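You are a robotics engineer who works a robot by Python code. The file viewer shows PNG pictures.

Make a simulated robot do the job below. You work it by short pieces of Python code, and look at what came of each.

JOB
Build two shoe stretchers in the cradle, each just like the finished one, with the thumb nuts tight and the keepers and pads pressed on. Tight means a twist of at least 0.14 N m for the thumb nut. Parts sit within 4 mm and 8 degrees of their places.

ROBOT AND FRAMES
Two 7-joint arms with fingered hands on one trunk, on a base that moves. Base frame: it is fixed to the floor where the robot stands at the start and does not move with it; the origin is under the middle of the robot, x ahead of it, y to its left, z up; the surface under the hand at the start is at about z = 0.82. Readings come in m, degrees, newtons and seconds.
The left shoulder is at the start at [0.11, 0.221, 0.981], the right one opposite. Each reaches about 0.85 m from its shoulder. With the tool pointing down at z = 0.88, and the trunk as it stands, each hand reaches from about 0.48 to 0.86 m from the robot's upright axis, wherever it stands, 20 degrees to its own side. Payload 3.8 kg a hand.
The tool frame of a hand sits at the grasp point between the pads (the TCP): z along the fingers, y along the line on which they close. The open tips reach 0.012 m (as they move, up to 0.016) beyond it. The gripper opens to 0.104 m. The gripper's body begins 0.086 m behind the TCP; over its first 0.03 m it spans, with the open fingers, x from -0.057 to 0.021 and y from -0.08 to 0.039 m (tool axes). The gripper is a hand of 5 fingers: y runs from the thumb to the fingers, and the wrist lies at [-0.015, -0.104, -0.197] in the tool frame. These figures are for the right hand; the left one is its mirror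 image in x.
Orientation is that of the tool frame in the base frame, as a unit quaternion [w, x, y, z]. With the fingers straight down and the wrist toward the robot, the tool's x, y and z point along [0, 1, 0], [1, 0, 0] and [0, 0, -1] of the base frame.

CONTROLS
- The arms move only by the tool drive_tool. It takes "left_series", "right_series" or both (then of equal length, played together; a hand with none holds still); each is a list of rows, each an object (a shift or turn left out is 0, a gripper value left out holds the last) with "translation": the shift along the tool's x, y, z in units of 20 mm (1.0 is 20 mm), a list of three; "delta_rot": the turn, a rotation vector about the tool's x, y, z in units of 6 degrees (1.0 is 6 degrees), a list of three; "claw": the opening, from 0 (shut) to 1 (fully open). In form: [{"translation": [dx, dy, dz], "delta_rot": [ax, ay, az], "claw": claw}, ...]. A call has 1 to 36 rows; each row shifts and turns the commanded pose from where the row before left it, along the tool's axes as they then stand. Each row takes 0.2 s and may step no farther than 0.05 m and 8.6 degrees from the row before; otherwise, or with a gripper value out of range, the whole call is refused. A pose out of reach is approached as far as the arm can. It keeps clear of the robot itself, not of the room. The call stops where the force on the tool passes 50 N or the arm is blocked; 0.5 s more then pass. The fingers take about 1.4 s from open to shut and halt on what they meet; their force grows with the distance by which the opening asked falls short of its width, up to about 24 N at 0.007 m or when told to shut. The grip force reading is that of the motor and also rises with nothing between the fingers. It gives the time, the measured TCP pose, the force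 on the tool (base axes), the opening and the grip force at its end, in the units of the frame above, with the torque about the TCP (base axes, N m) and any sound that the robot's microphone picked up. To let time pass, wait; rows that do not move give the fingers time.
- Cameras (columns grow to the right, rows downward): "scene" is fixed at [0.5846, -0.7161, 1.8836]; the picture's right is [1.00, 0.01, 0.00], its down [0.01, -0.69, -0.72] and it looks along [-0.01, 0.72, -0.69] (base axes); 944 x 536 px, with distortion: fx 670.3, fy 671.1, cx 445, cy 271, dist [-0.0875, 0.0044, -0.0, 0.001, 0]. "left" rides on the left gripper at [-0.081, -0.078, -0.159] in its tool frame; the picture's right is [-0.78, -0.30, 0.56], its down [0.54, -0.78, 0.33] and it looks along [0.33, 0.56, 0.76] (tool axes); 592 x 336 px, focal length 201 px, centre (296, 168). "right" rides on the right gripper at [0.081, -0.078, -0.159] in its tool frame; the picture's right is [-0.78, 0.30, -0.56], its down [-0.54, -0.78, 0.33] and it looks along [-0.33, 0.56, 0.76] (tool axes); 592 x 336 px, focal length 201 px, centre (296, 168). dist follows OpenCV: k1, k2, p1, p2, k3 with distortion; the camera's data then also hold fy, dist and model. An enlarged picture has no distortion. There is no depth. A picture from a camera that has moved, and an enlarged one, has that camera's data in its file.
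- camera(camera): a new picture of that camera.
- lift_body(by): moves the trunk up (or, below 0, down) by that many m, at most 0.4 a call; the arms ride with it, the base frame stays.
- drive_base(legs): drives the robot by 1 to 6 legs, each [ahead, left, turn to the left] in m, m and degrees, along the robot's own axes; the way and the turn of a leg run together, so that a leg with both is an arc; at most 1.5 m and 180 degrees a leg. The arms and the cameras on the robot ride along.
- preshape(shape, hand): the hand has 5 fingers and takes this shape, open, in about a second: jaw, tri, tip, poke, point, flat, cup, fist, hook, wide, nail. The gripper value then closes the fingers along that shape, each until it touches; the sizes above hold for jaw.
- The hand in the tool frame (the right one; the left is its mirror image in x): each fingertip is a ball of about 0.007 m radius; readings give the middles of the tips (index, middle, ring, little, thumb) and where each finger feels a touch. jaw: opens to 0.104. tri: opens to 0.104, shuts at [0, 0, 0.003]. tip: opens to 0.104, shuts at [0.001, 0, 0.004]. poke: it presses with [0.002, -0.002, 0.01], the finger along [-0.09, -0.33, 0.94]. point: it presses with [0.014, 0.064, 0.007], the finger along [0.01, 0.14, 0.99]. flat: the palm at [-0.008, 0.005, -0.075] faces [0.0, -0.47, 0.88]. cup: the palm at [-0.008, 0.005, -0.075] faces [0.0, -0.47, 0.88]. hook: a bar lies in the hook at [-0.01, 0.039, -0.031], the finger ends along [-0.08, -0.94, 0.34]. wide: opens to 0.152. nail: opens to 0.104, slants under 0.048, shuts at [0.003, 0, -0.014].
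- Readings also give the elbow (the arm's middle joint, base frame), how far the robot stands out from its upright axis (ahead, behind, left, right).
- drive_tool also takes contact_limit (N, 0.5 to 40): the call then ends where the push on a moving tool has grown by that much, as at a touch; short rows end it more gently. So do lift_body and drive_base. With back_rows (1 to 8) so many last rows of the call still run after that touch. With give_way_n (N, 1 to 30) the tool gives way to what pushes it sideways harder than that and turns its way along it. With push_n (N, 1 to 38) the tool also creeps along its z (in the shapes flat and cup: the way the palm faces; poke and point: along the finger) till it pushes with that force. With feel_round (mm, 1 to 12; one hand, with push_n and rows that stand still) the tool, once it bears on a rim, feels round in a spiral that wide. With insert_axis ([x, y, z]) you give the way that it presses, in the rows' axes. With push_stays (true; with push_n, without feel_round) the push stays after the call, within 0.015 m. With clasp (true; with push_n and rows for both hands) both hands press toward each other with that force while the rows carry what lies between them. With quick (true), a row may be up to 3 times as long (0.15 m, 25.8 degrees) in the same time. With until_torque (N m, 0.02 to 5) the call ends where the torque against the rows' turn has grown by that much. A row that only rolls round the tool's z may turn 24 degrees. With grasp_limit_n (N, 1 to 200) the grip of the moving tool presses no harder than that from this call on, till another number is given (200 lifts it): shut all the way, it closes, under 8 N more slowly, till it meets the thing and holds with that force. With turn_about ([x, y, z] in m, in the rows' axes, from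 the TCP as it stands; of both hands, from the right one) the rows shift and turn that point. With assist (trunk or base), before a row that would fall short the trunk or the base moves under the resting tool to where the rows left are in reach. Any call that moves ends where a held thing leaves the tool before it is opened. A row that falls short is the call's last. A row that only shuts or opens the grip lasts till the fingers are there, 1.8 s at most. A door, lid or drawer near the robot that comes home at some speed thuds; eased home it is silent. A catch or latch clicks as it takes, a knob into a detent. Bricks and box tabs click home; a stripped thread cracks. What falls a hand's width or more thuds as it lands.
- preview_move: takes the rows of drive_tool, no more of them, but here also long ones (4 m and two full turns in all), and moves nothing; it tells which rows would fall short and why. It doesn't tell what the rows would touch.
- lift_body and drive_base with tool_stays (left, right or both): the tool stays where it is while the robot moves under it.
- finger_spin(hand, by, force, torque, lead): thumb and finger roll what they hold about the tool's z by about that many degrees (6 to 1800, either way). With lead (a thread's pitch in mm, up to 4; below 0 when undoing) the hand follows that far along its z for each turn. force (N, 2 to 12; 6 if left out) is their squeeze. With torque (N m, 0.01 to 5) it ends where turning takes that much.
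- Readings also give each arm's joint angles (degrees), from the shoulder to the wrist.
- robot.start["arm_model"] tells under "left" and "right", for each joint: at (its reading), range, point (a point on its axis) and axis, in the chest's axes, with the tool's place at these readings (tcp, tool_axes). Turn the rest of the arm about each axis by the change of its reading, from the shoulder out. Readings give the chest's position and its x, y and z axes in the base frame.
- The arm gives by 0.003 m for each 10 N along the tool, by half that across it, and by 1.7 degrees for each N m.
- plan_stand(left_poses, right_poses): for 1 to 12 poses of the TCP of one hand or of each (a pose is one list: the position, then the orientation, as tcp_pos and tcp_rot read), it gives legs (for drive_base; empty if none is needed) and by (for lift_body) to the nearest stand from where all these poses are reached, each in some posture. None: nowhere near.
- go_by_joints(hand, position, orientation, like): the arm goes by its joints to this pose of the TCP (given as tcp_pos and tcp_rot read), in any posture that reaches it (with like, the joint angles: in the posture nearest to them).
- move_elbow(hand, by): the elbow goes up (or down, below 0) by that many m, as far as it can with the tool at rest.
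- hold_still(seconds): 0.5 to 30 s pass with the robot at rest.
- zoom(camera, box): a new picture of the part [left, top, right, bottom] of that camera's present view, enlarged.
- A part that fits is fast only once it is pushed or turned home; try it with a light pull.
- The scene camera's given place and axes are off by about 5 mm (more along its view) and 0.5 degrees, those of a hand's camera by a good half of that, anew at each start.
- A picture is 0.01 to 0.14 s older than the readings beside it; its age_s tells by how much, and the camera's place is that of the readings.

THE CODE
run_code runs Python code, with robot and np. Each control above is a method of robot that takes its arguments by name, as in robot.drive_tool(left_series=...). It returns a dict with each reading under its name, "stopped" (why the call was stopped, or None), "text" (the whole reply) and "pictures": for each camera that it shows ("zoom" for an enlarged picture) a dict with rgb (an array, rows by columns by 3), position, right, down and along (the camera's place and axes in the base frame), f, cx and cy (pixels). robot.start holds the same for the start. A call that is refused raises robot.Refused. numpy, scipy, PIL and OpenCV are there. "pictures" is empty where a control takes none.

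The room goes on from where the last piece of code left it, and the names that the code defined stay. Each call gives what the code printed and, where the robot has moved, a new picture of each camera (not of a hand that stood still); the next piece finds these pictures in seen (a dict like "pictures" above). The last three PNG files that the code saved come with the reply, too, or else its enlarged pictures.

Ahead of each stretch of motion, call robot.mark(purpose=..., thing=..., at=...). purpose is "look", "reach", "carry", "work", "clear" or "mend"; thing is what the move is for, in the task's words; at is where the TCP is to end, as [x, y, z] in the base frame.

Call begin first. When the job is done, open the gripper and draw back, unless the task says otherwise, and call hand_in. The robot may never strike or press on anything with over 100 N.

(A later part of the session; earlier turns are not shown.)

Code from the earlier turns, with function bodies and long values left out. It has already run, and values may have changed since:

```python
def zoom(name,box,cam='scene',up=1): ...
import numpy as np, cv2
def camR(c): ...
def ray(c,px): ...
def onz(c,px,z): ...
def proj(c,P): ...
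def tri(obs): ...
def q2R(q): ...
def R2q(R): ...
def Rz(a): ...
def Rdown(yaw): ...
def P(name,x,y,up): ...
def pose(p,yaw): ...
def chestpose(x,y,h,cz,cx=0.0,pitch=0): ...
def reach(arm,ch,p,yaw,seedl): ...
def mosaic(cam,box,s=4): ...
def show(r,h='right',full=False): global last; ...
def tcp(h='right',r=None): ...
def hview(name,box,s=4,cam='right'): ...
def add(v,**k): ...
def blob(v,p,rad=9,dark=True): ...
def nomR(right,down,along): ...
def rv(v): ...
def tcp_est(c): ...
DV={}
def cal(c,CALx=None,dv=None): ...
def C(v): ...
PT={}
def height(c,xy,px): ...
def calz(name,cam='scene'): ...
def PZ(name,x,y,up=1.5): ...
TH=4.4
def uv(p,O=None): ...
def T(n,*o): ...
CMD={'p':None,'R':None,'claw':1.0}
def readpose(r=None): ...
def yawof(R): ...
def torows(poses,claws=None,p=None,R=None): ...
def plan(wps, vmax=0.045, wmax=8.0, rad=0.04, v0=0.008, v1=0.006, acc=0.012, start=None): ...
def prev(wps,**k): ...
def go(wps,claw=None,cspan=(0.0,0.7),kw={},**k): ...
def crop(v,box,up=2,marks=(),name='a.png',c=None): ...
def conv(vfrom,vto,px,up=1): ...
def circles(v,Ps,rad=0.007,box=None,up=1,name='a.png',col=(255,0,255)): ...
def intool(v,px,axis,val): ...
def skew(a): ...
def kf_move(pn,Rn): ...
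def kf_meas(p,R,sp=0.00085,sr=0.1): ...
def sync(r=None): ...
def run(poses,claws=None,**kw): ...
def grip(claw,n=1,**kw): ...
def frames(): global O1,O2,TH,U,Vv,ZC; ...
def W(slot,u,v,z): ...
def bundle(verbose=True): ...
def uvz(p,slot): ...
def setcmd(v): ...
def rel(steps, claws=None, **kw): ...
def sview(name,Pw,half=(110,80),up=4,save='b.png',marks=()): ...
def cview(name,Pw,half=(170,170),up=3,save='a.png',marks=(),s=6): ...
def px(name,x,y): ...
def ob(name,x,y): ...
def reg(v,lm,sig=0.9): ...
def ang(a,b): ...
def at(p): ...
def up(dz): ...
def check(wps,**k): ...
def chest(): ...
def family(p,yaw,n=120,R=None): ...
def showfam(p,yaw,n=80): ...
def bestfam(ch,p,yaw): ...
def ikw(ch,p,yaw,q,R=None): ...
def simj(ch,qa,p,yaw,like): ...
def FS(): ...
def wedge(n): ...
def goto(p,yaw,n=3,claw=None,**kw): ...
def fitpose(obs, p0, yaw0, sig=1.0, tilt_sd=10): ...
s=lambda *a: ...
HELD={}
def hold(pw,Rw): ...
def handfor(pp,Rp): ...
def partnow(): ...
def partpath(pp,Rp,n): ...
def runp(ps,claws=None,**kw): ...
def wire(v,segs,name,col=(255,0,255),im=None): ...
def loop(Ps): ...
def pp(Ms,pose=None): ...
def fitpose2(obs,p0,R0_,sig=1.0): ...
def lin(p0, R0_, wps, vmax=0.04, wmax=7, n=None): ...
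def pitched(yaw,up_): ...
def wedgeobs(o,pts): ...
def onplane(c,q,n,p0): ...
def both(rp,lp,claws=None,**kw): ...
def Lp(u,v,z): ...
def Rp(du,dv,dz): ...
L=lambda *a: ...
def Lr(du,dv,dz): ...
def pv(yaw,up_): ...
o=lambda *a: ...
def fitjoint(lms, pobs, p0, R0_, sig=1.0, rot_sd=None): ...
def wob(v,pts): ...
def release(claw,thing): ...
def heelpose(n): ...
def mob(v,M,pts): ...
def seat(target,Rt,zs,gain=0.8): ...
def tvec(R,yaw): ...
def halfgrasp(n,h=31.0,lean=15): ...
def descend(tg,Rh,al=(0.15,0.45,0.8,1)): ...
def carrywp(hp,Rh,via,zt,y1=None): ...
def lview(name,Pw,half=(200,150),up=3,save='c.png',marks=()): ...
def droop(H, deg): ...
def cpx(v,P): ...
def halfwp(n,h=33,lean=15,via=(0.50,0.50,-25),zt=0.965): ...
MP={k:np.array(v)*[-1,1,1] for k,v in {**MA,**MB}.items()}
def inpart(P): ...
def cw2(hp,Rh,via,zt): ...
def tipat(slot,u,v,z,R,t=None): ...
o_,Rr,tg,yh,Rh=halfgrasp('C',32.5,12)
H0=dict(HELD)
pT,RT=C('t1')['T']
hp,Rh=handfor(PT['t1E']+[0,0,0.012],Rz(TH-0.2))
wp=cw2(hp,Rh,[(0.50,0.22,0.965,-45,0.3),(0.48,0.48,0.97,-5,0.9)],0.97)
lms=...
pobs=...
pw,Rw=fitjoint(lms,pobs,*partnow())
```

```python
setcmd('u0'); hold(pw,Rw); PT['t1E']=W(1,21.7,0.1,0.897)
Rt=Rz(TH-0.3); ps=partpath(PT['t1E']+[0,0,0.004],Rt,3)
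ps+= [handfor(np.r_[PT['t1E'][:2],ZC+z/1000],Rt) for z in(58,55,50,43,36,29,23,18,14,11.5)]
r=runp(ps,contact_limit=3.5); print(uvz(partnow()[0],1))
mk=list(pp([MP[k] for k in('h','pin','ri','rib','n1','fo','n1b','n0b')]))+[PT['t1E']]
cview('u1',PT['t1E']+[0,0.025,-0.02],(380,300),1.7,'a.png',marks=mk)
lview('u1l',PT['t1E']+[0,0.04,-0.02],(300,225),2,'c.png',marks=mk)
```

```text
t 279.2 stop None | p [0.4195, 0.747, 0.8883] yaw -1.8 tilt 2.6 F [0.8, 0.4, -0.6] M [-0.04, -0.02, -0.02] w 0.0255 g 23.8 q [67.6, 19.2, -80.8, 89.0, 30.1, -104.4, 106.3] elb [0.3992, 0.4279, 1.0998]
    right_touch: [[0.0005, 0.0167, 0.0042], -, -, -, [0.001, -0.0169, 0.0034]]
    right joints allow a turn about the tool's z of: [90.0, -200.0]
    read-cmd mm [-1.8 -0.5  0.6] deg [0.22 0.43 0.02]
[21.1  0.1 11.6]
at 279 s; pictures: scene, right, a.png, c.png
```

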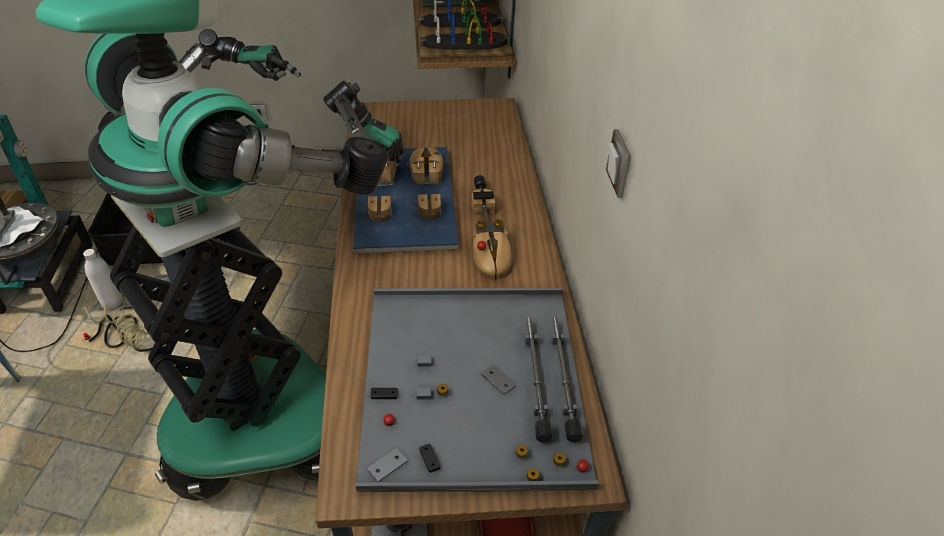

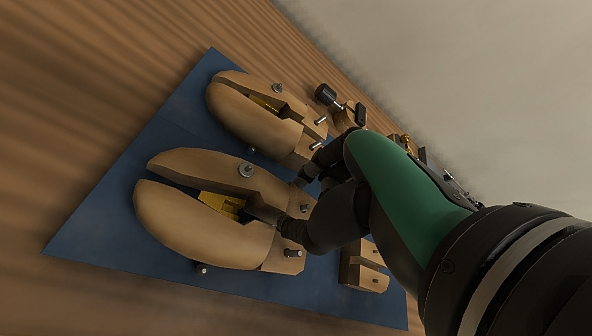

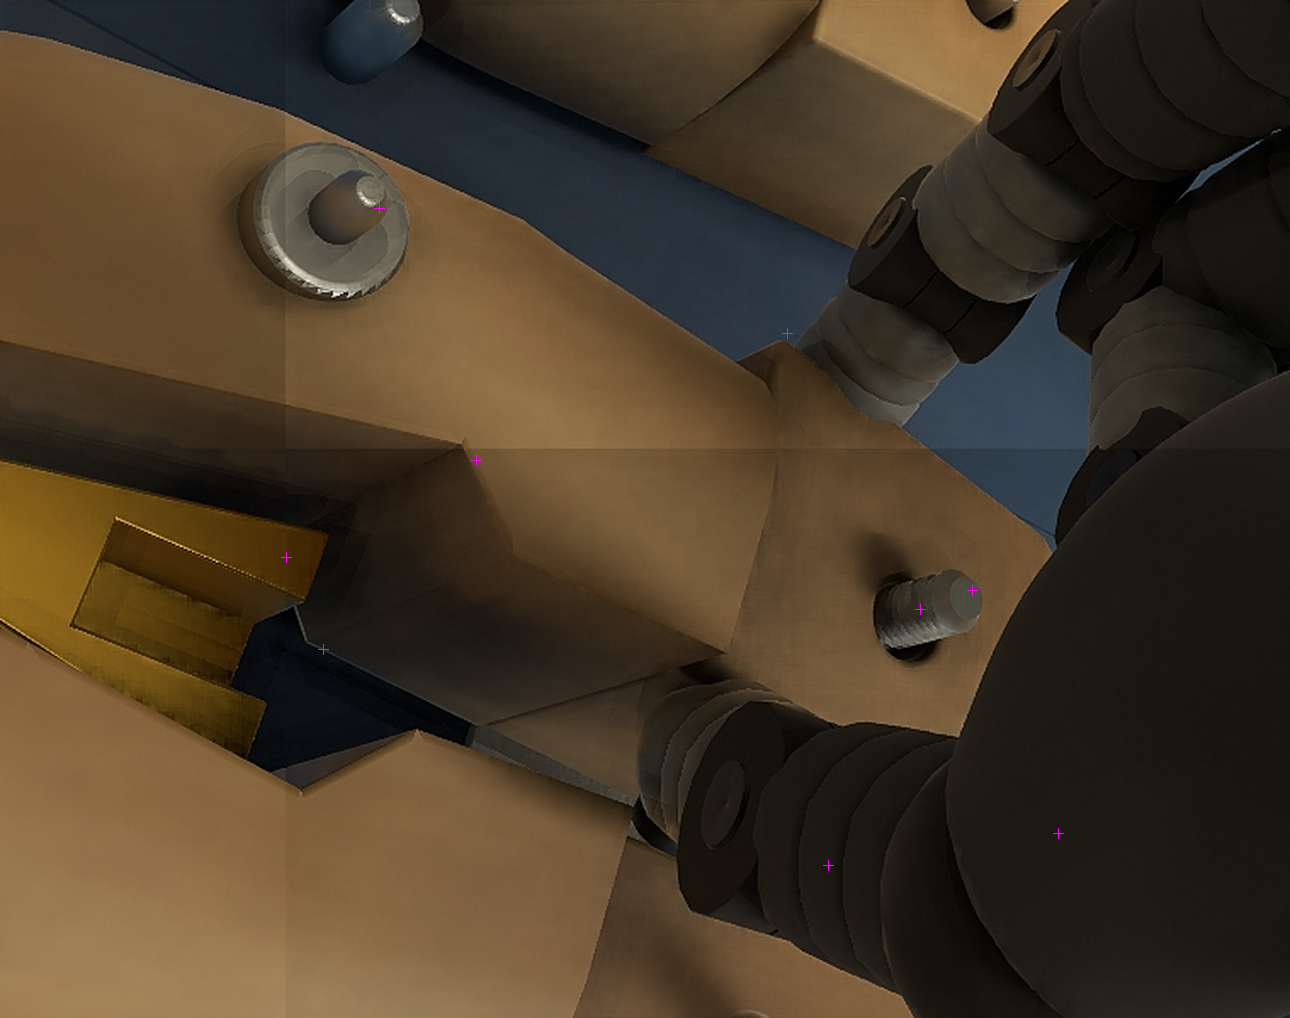

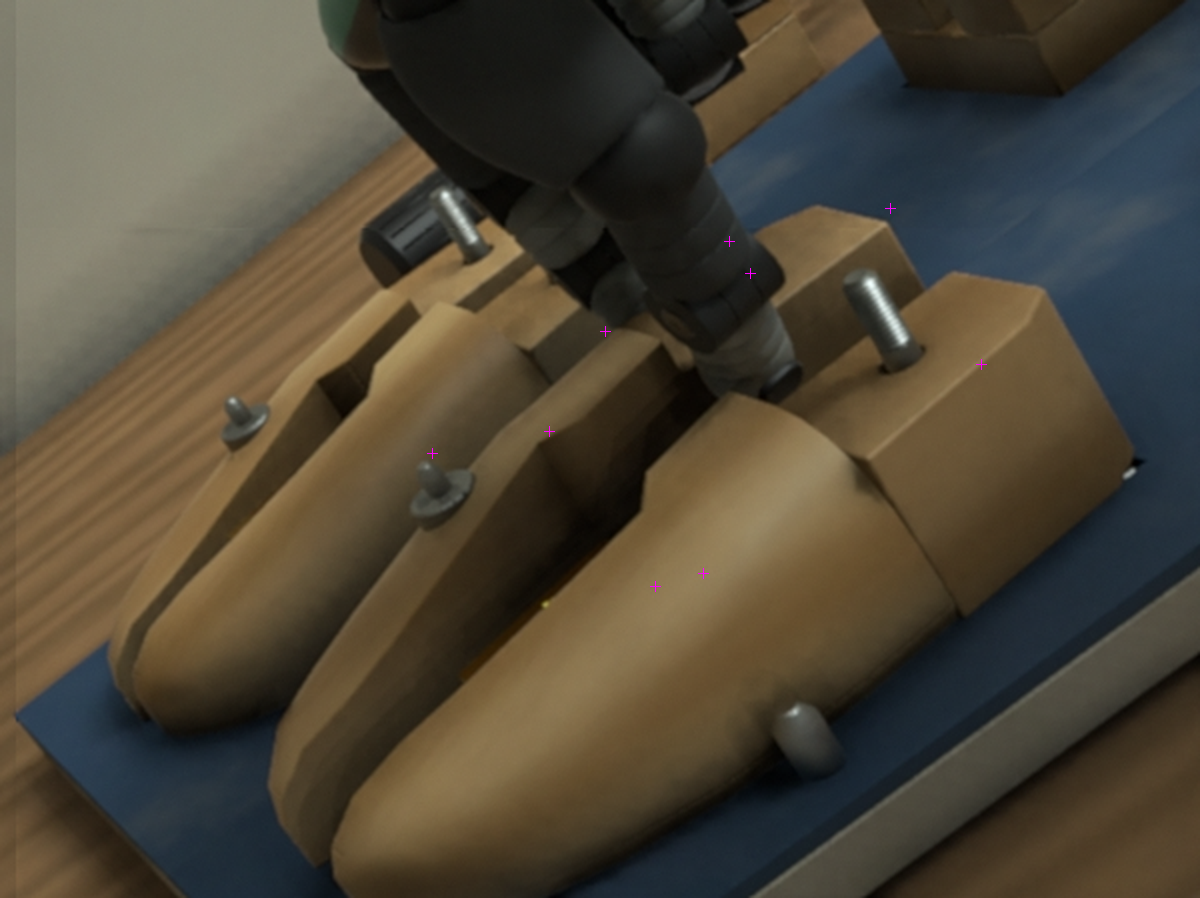

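```python
p0,R0_=partnow()
r=runp([handfor(p0+[0.0004,0,0],Rz(1.0)@R0_),handfor(p0+[0.0008,0,-0.0005],Rz(1.9)@R0_)],contact_limit=3.5)
robot.mark(purpose='clear',thing='toe half with the pad pin',at=at(CMD['p']+[0,0,0.012]))
r=grip(0.35)
seatP=(np.r_[PT['t1E'][:2],ZC],Rz(TH)); mk=list(pp([MP[k] for k in('h','pin','ri','rib','n1','fo')],seatP))
cview('u2',PT['t1E']+[0,0.025,-0.02],(380,300),1.7,'a.png',marks=mk)
lview('u2l',PT['t1E']+[0,0.04,-0.02],(300,225),2,'c.png',marks=mk)
```

```text
t 279.9 stop None | p [0.4209, 0.7469, 0.8861] yaw 0.1 tilt 2.7 F [0.3, 0.6, -0.9] M [0.0, 0.01, -0.03] w 0.0255 g 24.0 q [67.6, 19.9, -81.2, 89.8, 30.0, -103.4, 105.1] elb [0.399, 0.4219, 1.0986]
    right_touch: [[0.0011, 0.017, 0.0039], -, -, -, [0.0009, -0.0176, 0.0032]]
    right joints allow a turn about the tool's z of: [90.0, -190.0]
    read-cmd mm [-0.3 -0.6 -1.2] deg [-0.04  0.33 -0.03]
t 281.2 stop None | p [0.4213, 0.7473, 0.8876] yaw 0.2 tilt 2.6 F [1.7, -1.1, 1.4] M [0.01, 0.0, -0.05] w 0.0363 g 0.1 q [67.7, 19.9, -81.1, 89.8, 30.0, -103.4, 105.0] elb [0.3992, 0.4219, 1.0998]
    left_mean force: [0.12, 0.0, 0.11]
    right_mean force: [0.68, -0.14, -0.1]
    right_touch: [-, -, -, -, [0.0053, -0.0316, 0.0095]]
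    right joints allow a turn about the tool's z of: [90.0, -190.0]
    tips [0.0014, 0.0247, 0.0034] [0.0015, -0.0257, 0.002]
at 281 s; pictures: scene, right, a.png, c.png
```

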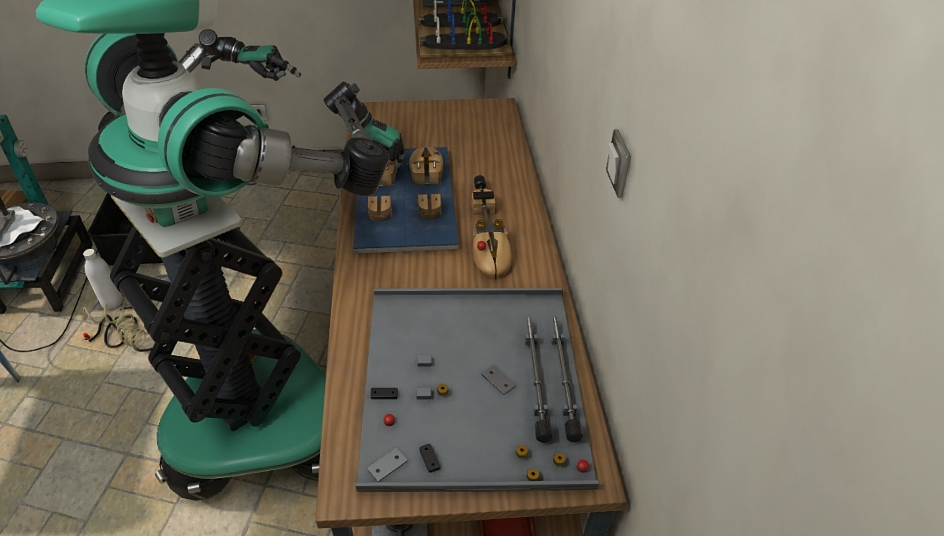

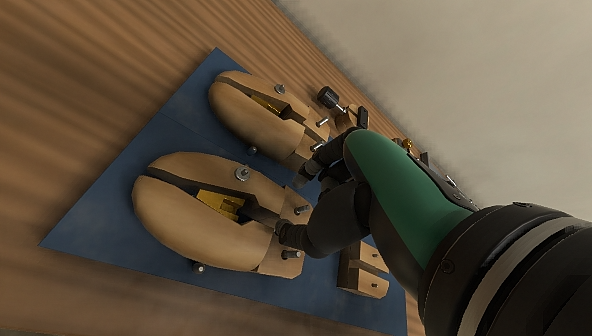

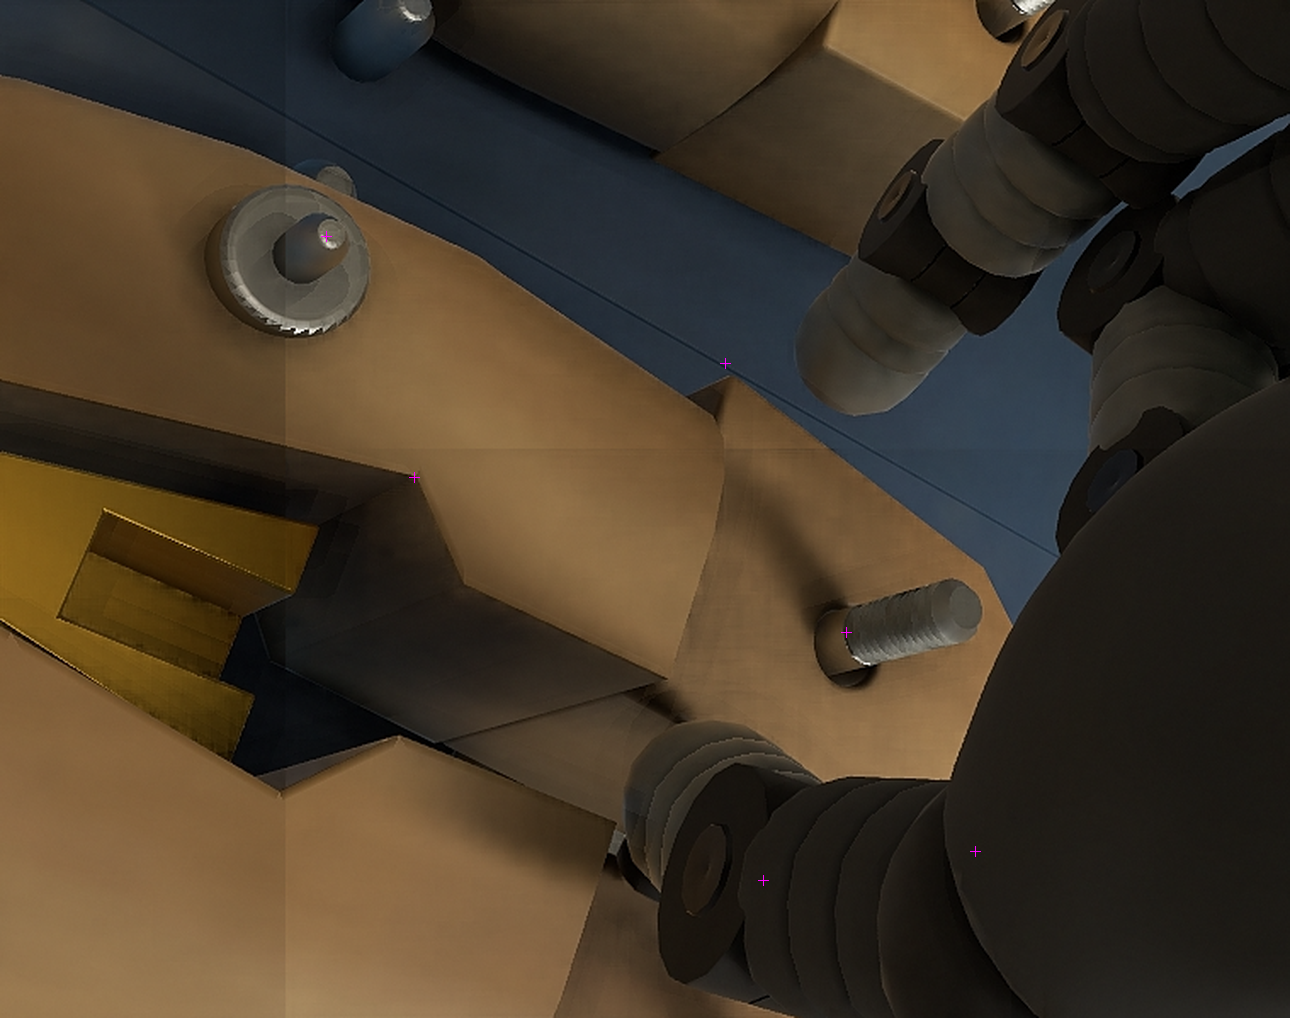

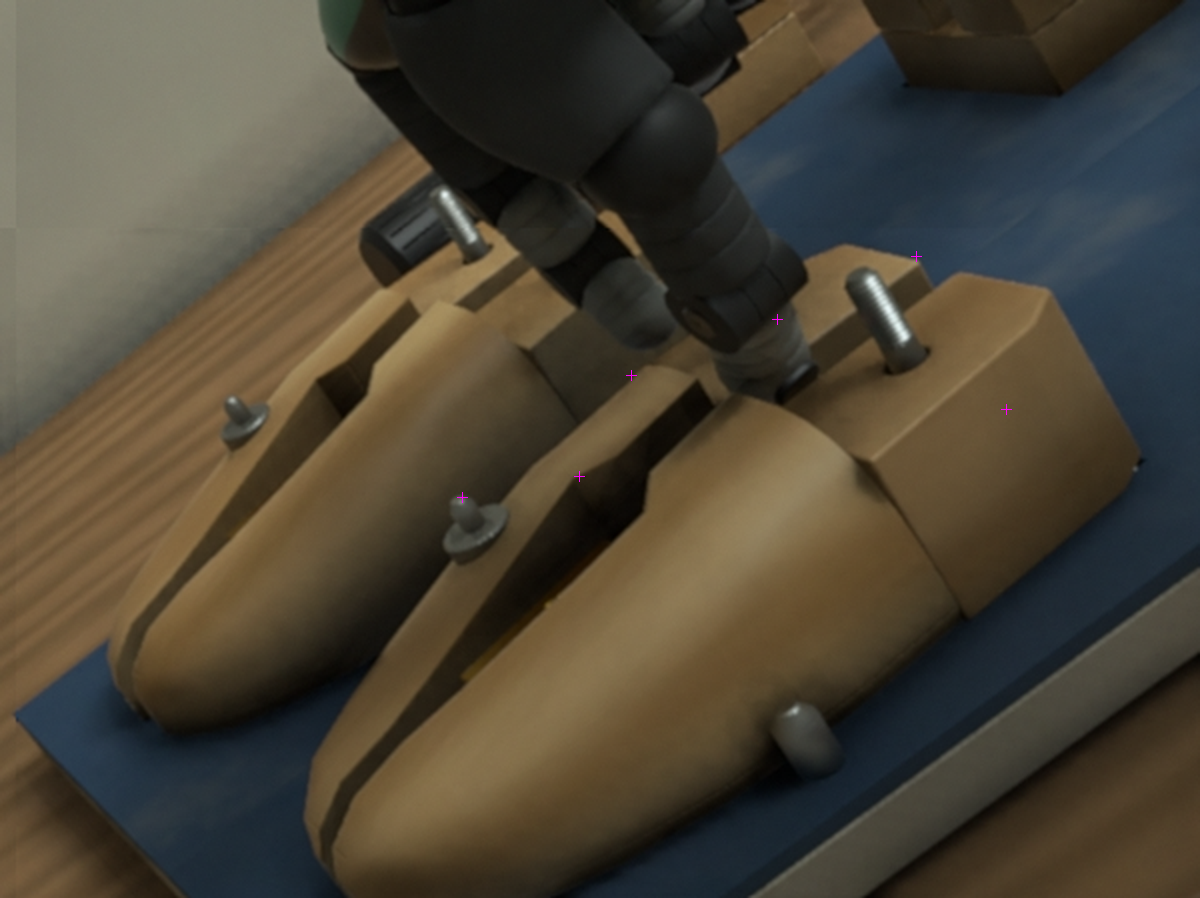

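```python
sview('v0a',np.array([0.785,0.20,0.8475]),(220,170),3,'a.png')
sview('v0b',np.array([0.785,0.02,0.8475]),(260,230),2.4,'b.png',marks=[PT[k] for k in('sp1c1','sp1c2','sp2c1','sp2c2')])
sview('v0c',W(1,62,-135,ZC+0.03),(300,140),2.2,'c.png')
```

```text
at 281 s; pictures: a.png, b.png, c.png
```

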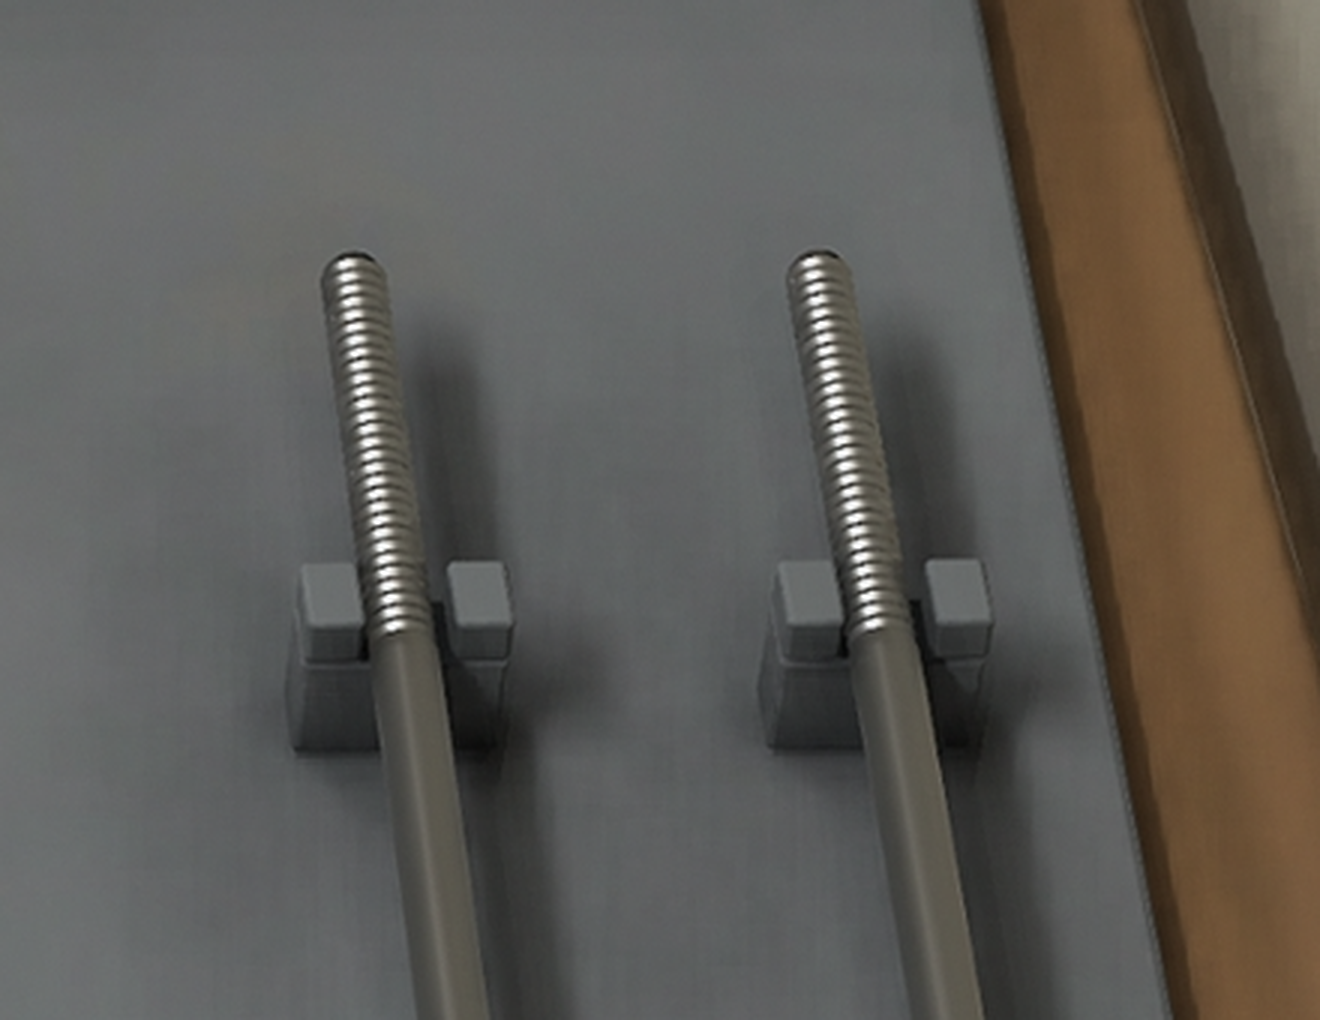

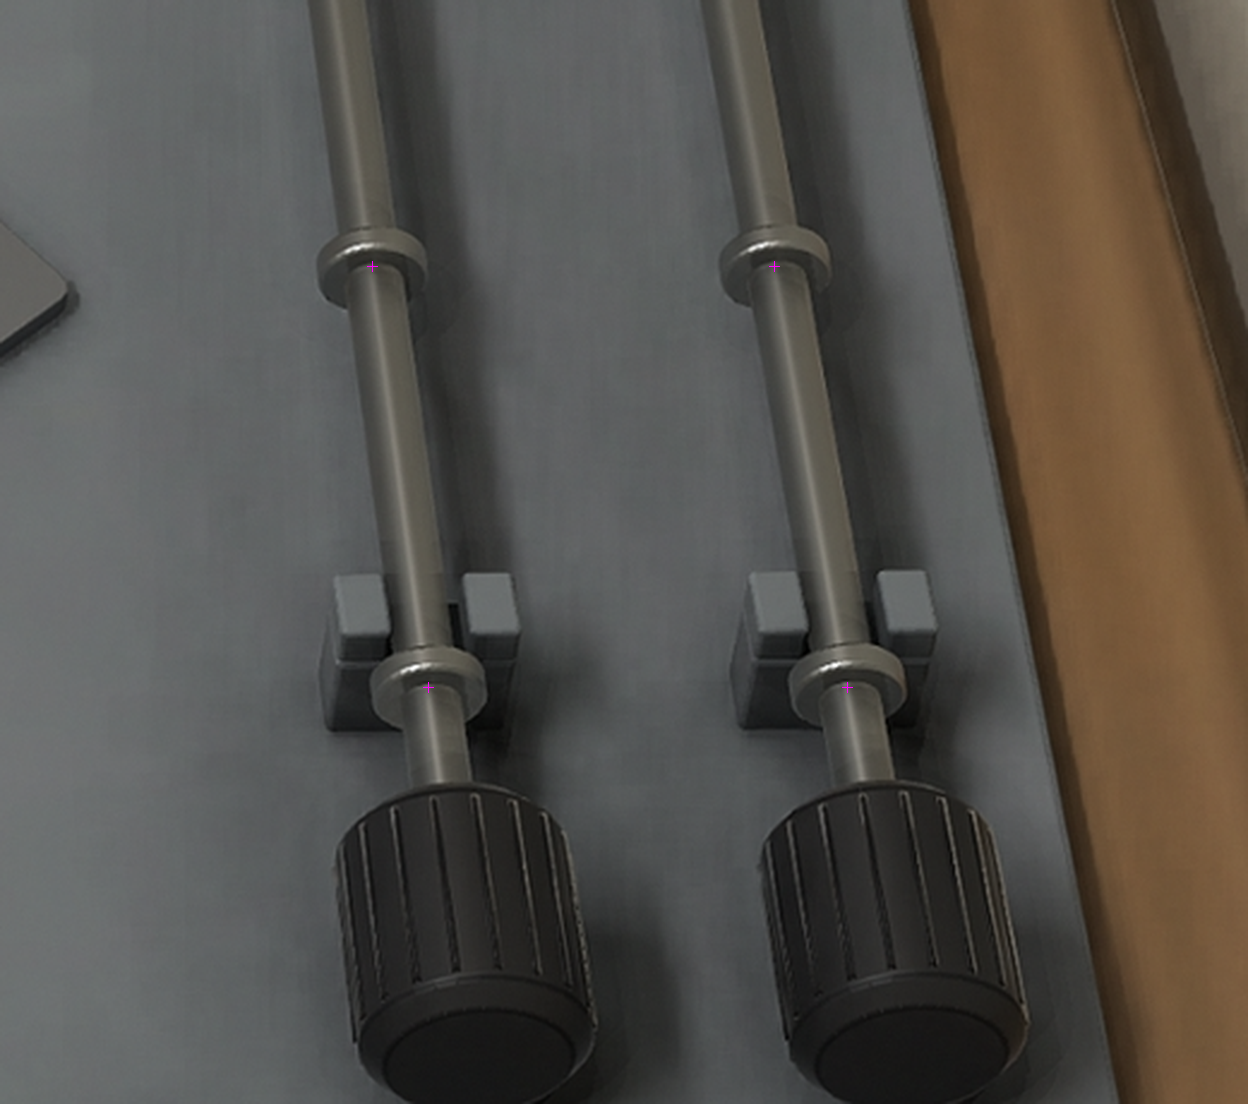

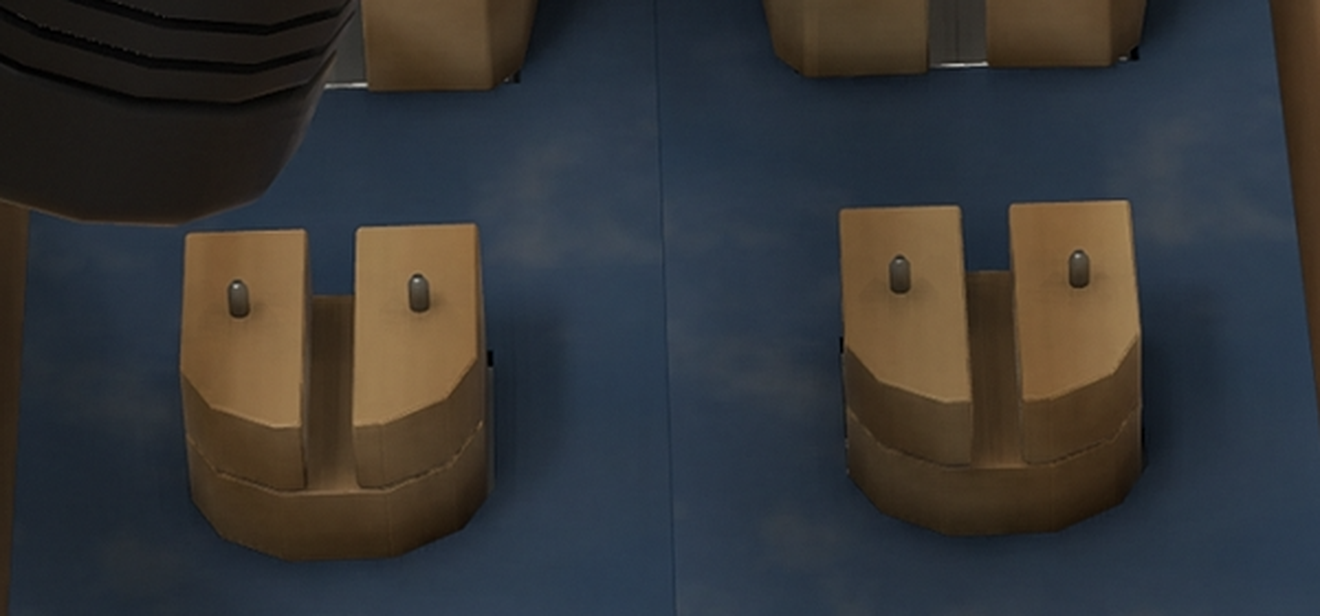

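```python
def oz(v,x,y,z): return onz(C(v),px(v,x,y),z)
for nm,q in[('1',(351,252)),('2',(816,250))]:
    print('tip top edge',nm,oz('v0a',*q,0.848+0.0035).round(4), 'thread start',oz('v0a',*{'1':(398,630),'2':(879,628)}[nm],0.852).round(4))
print('collar1 top far edge',oz('v0b',366,226,0.848+0.007).round(4),'near face rod top',oz('v0b',374,265,0.852).round(4),'collar2 far',oz('v0b',422,645,0.855).round(4),'near',oz('v0b',431,685,0.852).round(4),'dia',np.linalg.norm(oz('v0b',317,268,0.848)-oz('v0b',427,266,0.848)),'knob dia',np.linalg.norm(oz('v0b',347,960,0.848)-oz('v0b',588,945,0.848)))
print('knob far top',oz('v0b',445,783,0.848+0.012).round(4),'knob end centre',oz('v0b',480,1058,0.848).round(4))
for s,pts in[(1,[(305,231),(356,229),(301,427),(354,425),(186,235),(476,225)]),(2,[(960,207),(1010,204),(971,403),(1023,401),(839,210),(1129,201)])]:
    print(s,[uvz(oz('v0c',*q,ZC+0.0315),s)[:2].tolist() for q in pts])
for s,pts in[(1,[(237,283),(417,277)]),(2,[(899,258),(1078,253)])]: print('pins',[uvz(oz('v0c',*q,ZC+0.0383),s).tolist() for q in pts])
reg('u2',[('g1rE',px('u2',318,526)),('pn3',px('u2',413,10))])
for q in[(104,510),(58,617),(293,592),(254,696)]: print('notch1',uvz(oz('u2',*q,ZC+0.0282),1))
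for q in[(666,679),(465,583),(616,824),(397,737)]: print(uvz(oz('u2',*q,ZC+(0.046 if q[0]>600 else 0.043)),1))
```

```text
tip top edge 1 [0.7517 0.2371 0.8515] thread start [0.7522 0.1779 0.852 ]
tip top edge 2 [0.8066 0.2381 0.8515] thread start [0.8073 0.179  0.852 ]
collar1 top far edge [0.7541 0.0682 0.855 ] near face rod top [0.7551 0.0639 0.852 ] collar2 far [0.7553 0.0001 0.855 ] near [ 0.7564 -0.0041  0.852 ] dia 0.015072172023559297 knob dia 0.031244768782254115
knob far top [ 0.7555 -0.0246  0.86  ] knob end centre [ 0.758  -0.0576  0.848 ]
1 [[-5.6, -108.4], [4.2, -108.3], [-5.7, -168.8], [4.1, -168.8], [-28.3, -108.3], [27.1, -108.4]]
2 [[-5.3, -108.3], [4.3, -107.9], [-5.9, -169.1], [3.8, -169.1], [-28.5, -107.8], [27.2, -108.3]]
pins [[-17.7, -132.9, 38.3], [16.2, -133.1, 38.3]]
pins [[-17.8, -132.6, 38.3], [16.1, -133.1, 38.3]]
reg u2 [ 0.1 -0.5  0.6] [0.02 0.01 0.08] res [ 0.9  0.6 -0.9 -0.7]
notch1 [ 4.6 68.8 28.2]
notch1 [-5.2 68.5 28.2]
notch1 [ 5.1 50.7 28.2]
notch1 [-4.6 50.4 28.2]
[ 6.2 21.7 46. ]
[ 7.2 41.5 43. ]
[-7.2 22.4 46. ]
[-7.2 42.5 43. ]
at 281 s; pictures: none, as the robot has not moved
```

```python
PT['sp1c1']=np.array([0.7552,0.0664,0.848]); PT['sp1c2']=np.array([0.7564,-0.0019,0.848]); PT['sp1t']=np.array([0.7521,0.2368,0.848])
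PT['sp2c1']=np.array([0.8102,0.0673,0.848]); PT['sp2c2']=np.array([0.8114,-0.001,0.848]); PT['sp2t']=np.array([0.807,0.2378,0.848])
def spframe(n):
    d=PT[f'sp{n}t']-PT[f'sp{n}c2']; yh=np.degrees(np.arctan2(d[1],d[0]))-90; return PT[f'sp{n}c1'],Rz(yh),yh
o_,Rr,yh=spframe(1); Rh=Rdown(yh); tg=o_+Rr@[0,0.0235,0.0025]; print(tg,yh)
hov=tg+[0,0,0.055]
wp=[(CMD['p']+[0.001,0,0.06],CMD['yaw'],tvec(CMD['R'],CMD['yaw'])),(np.array([0.58,0.45,0.955]),0),(np.r_[hov[:2]+[-0.01,0.03],0.935],yh),(hov,yh)]
if check(wp+[(tg,yh)]):
    robot.mark(purpose='reach',thing='spindle',at=at(tg))
    r=go(wp)
    r=robot.preshape(shape='tri',hand='right'); show(r); CMD['claw']=1.0; print(r['right_fingertips'])
    cview('v1',o_+Rr@[0,0.03,0],(380,300),1.7,'a.png',marks=[o_,PT['sp2c1'],PT['sp1c2'],PT['sp1t']])
    sview('v1s',o_+Rr@[0,0.03,0.03],(300,250),2,'b.png',marks=[o_])
    sview('v1c',W(2,-60,30,ZC+0.02),(330,220),2,'c.png')
```

```text
[0.7548 0.0899 0.8505] 1.0320285161545115
t 286.0 stop None | p [0.7561, 0.0897, 0.9053] yaw 1.0 tilt 0.1 F [0.0, -0.6, 0.0] M [-0.02, -0.01, 0.0] w 0.0354 g 0.0 q [58.4, 99.0, -85.3, 65.0, 105.3, -28.1, 5.8] elb [0.3473, 0.079, 1.2366]
    right joints allow a turn about the tool's z of: [0.0, 0.0]
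    read-cmd mm [ 1.3 -0.2 -0.2] deg [ 0.08 -0.08 -0.06]
t 286.9 stop None | p [0.7559, 0.0901, 0.9053] yaw 1.0 tilt 0.0 F [0.3, 0.1, 0.5] M [0.02, 0.03, 0.01] w 0.0945 g 0.1 q [58.3, 99.0, -85.2, 65.2, 105.0, -28.1, 6.1] elb [0.3473, 0.079, 1.2366]
[[0.0077, 0.0576, 0.0028], [-0.0084, 0.0531, 0.0043], [-0.0247, -0.0071, -0.0556], [-0.0353, -0.0073, -0.0622], [-0.0001, -0.0592, 0.0021]]
at 287 s; pictures: scene, right, a.png, b.png, c.png
```

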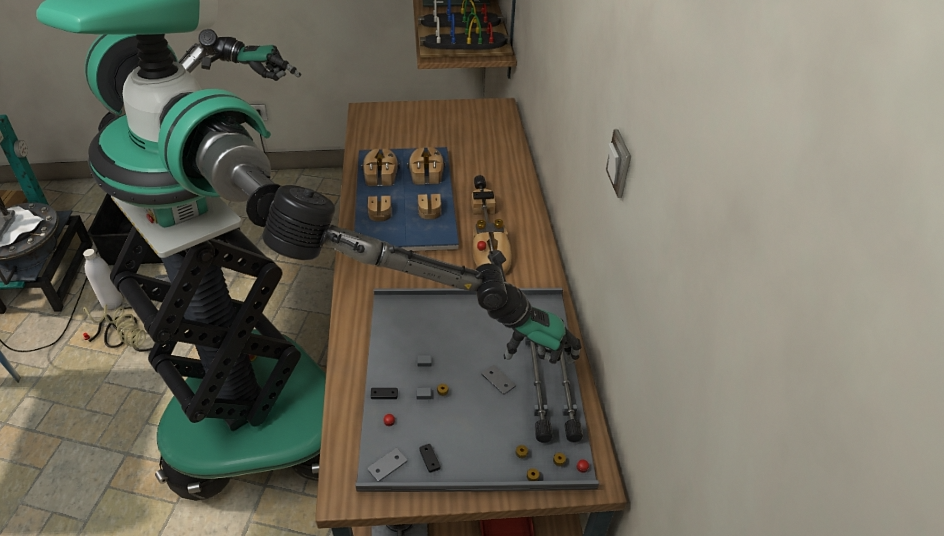

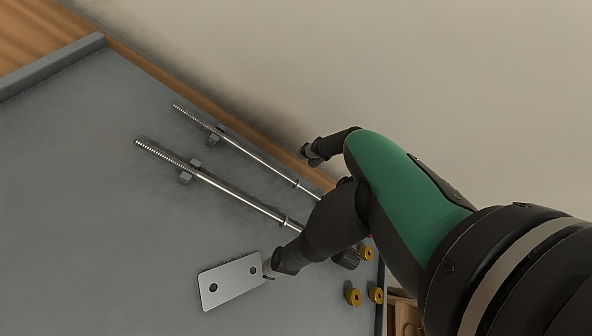

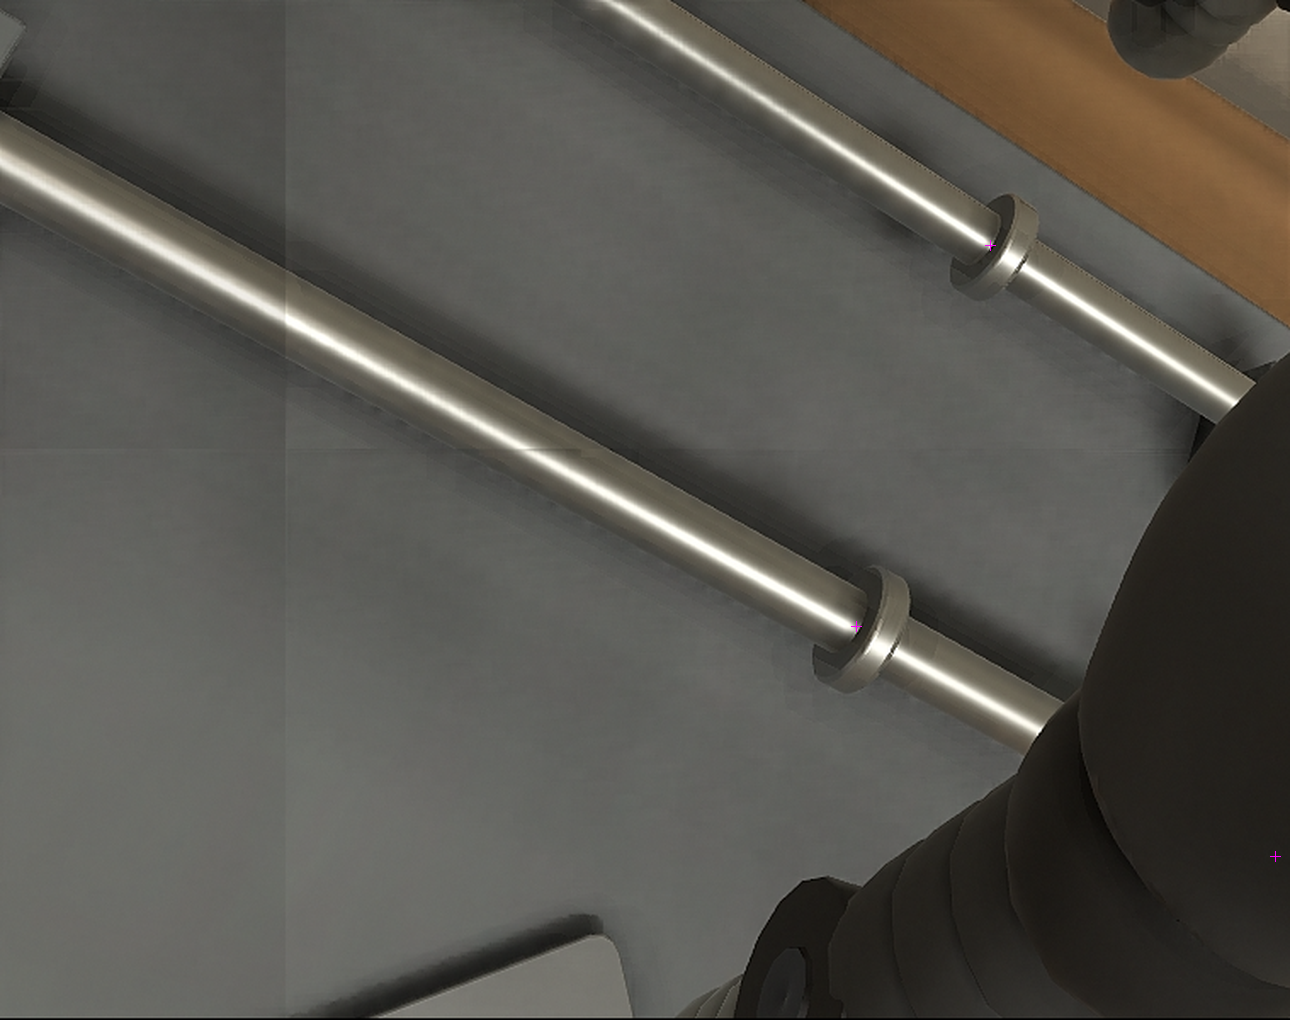

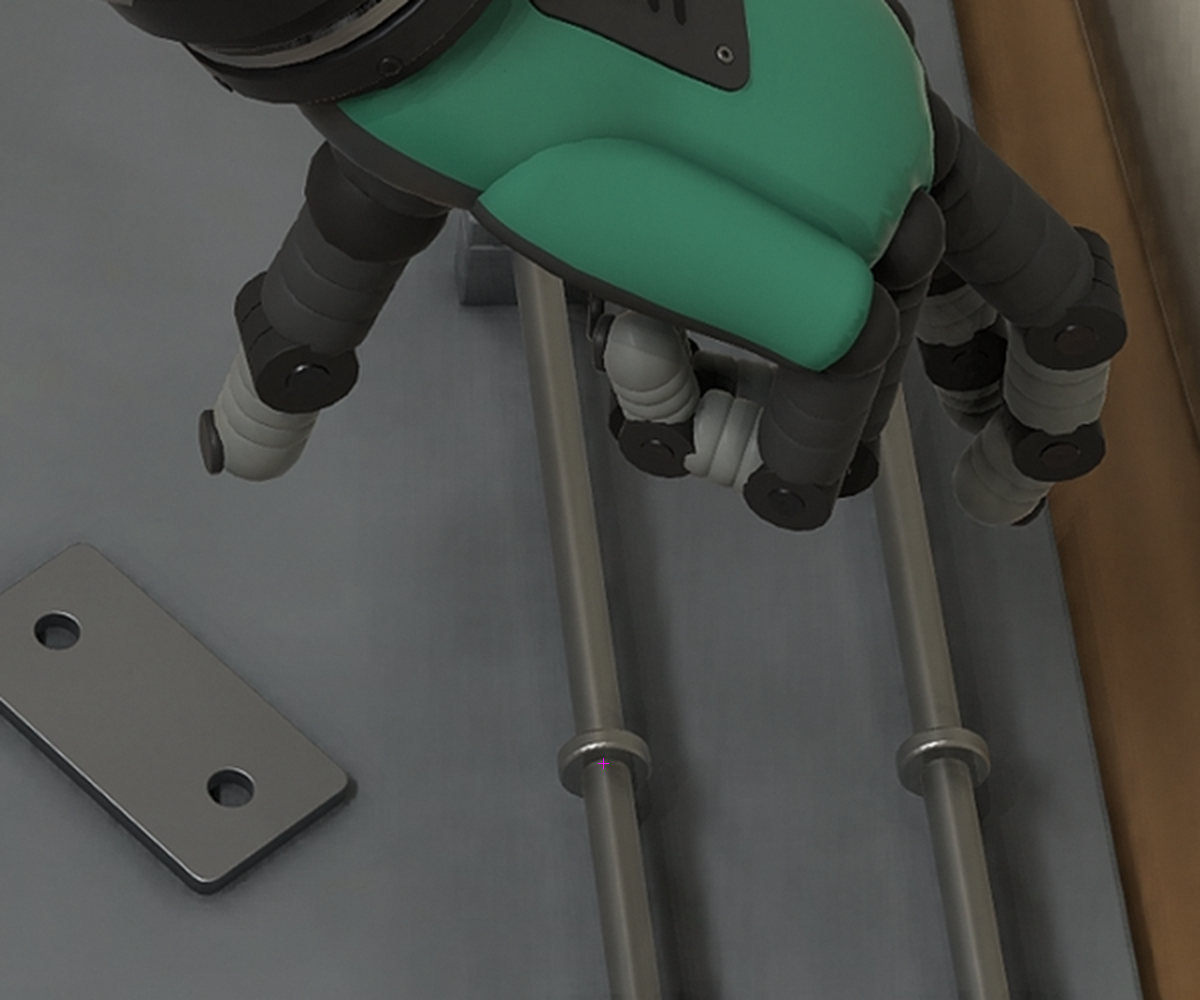

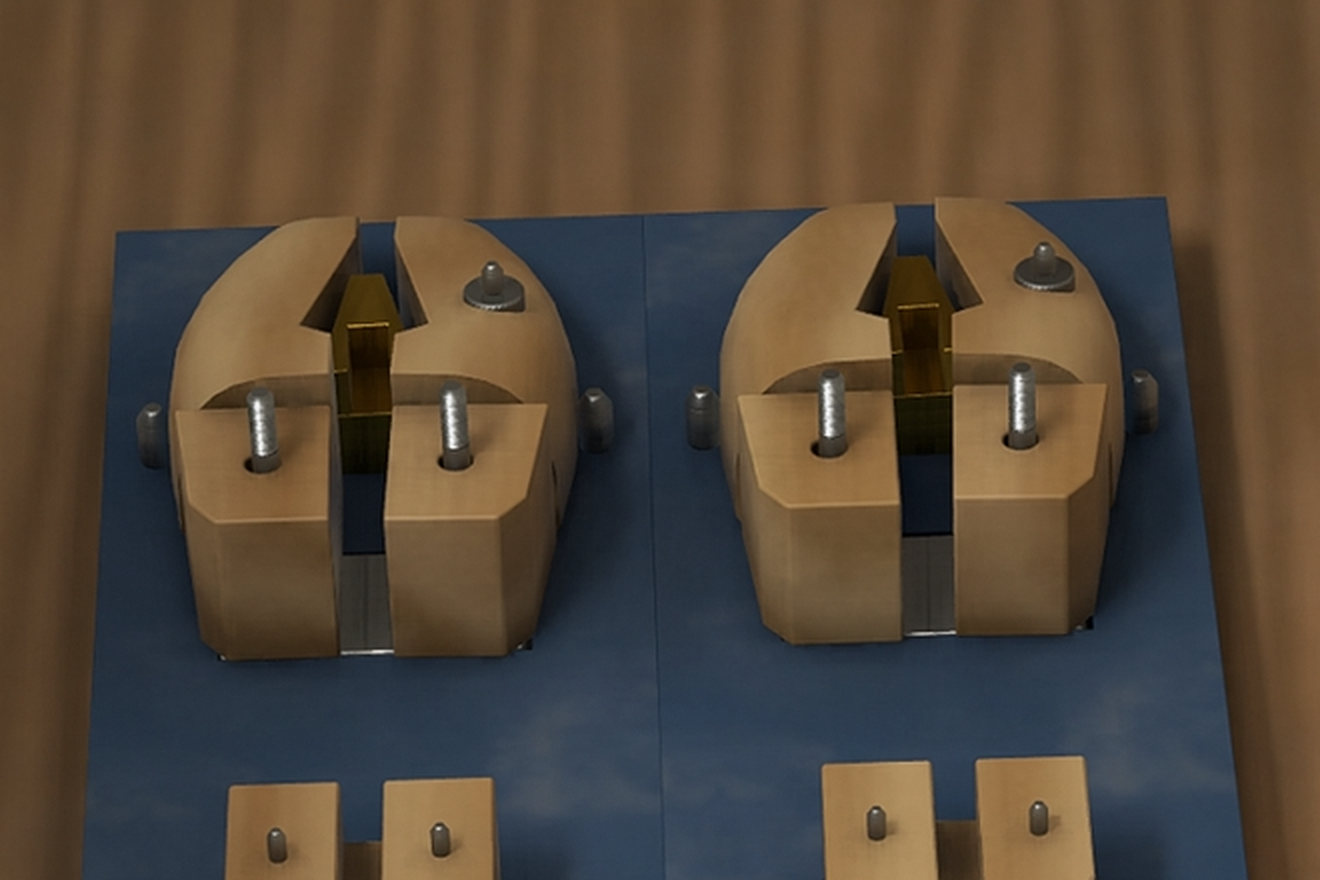

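```python
reg('v1',[('sp1c1',px('v1',861,628)),('sp2c1',px('v1',994,247))]); setcmd('v1')
tg=o_+Rr@[0.0005,0.0215,0.0028]
ps=descend(tg,Rh,al=(0.05,0.14,0.27,0.42,0.6,0.78,0.92,1))
print(robot.preview_move(right_series=torows(ps))['text'][:200])
r=runp(ps,[0.84,0.68,0.53,0.38,0.26,0.22,0.22,0.22]); print(r['right_fingertips'])
cview('v2',o_+Rr@[0,0.03,0],(380,300),1.7,'a.png',marks=[o_,PT['sp2c1'],PT['sp1c2'],PT['sp1t']])
sview('v2s',o_+Rr@[0,0.02,0.0],(200,150),3,'b.png',marks=[o_])
```

```text
reg v1 [ 0.   0.5 -0.2] [ 0.01 -0.   -0.01] res [-0.3 -0.2  0.2  0.1]
every row is in reach
right fingertips at the last pose, as now bent (base frame): [[0.813, 0.098, 0.847], [0.814, 0.08, 0.846], [0.749, 0.063, 0.906], [0.748, 0.052, 0.912], [0.695, 0.087, 0.849]]
t 289.1 stop None | p [0.7567, 0.0898, 0.8491] yaw 1.6 tilt 0.1 F [0.3, 0.2, -0.3] M [0.0, 0.03, 0.0] w 0.022 g 0.1 q [55.8, 92.8, -91.5, 58.6, 116.5, -21.0, -2.2] elb [0.3652, 0.0953, 1.2117]
    right joints allow a turn about the tool's z of: [0.0, 0.0]
    read-cmd mm [ 1.4  1.9 -1.7] deg [-0.08 -0.08  0.59]
[[0.0082, 0.0181, 0.0036], [-0.0097, 0.019, 0.0048], [-0.0247, -0.0071, -0.0556], [-0.0353, -0.0073, -0.0622], [0.0007, -0.0198, 0.0021]]
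at 289 s; pictures: scene, right, a.png, b.png
```

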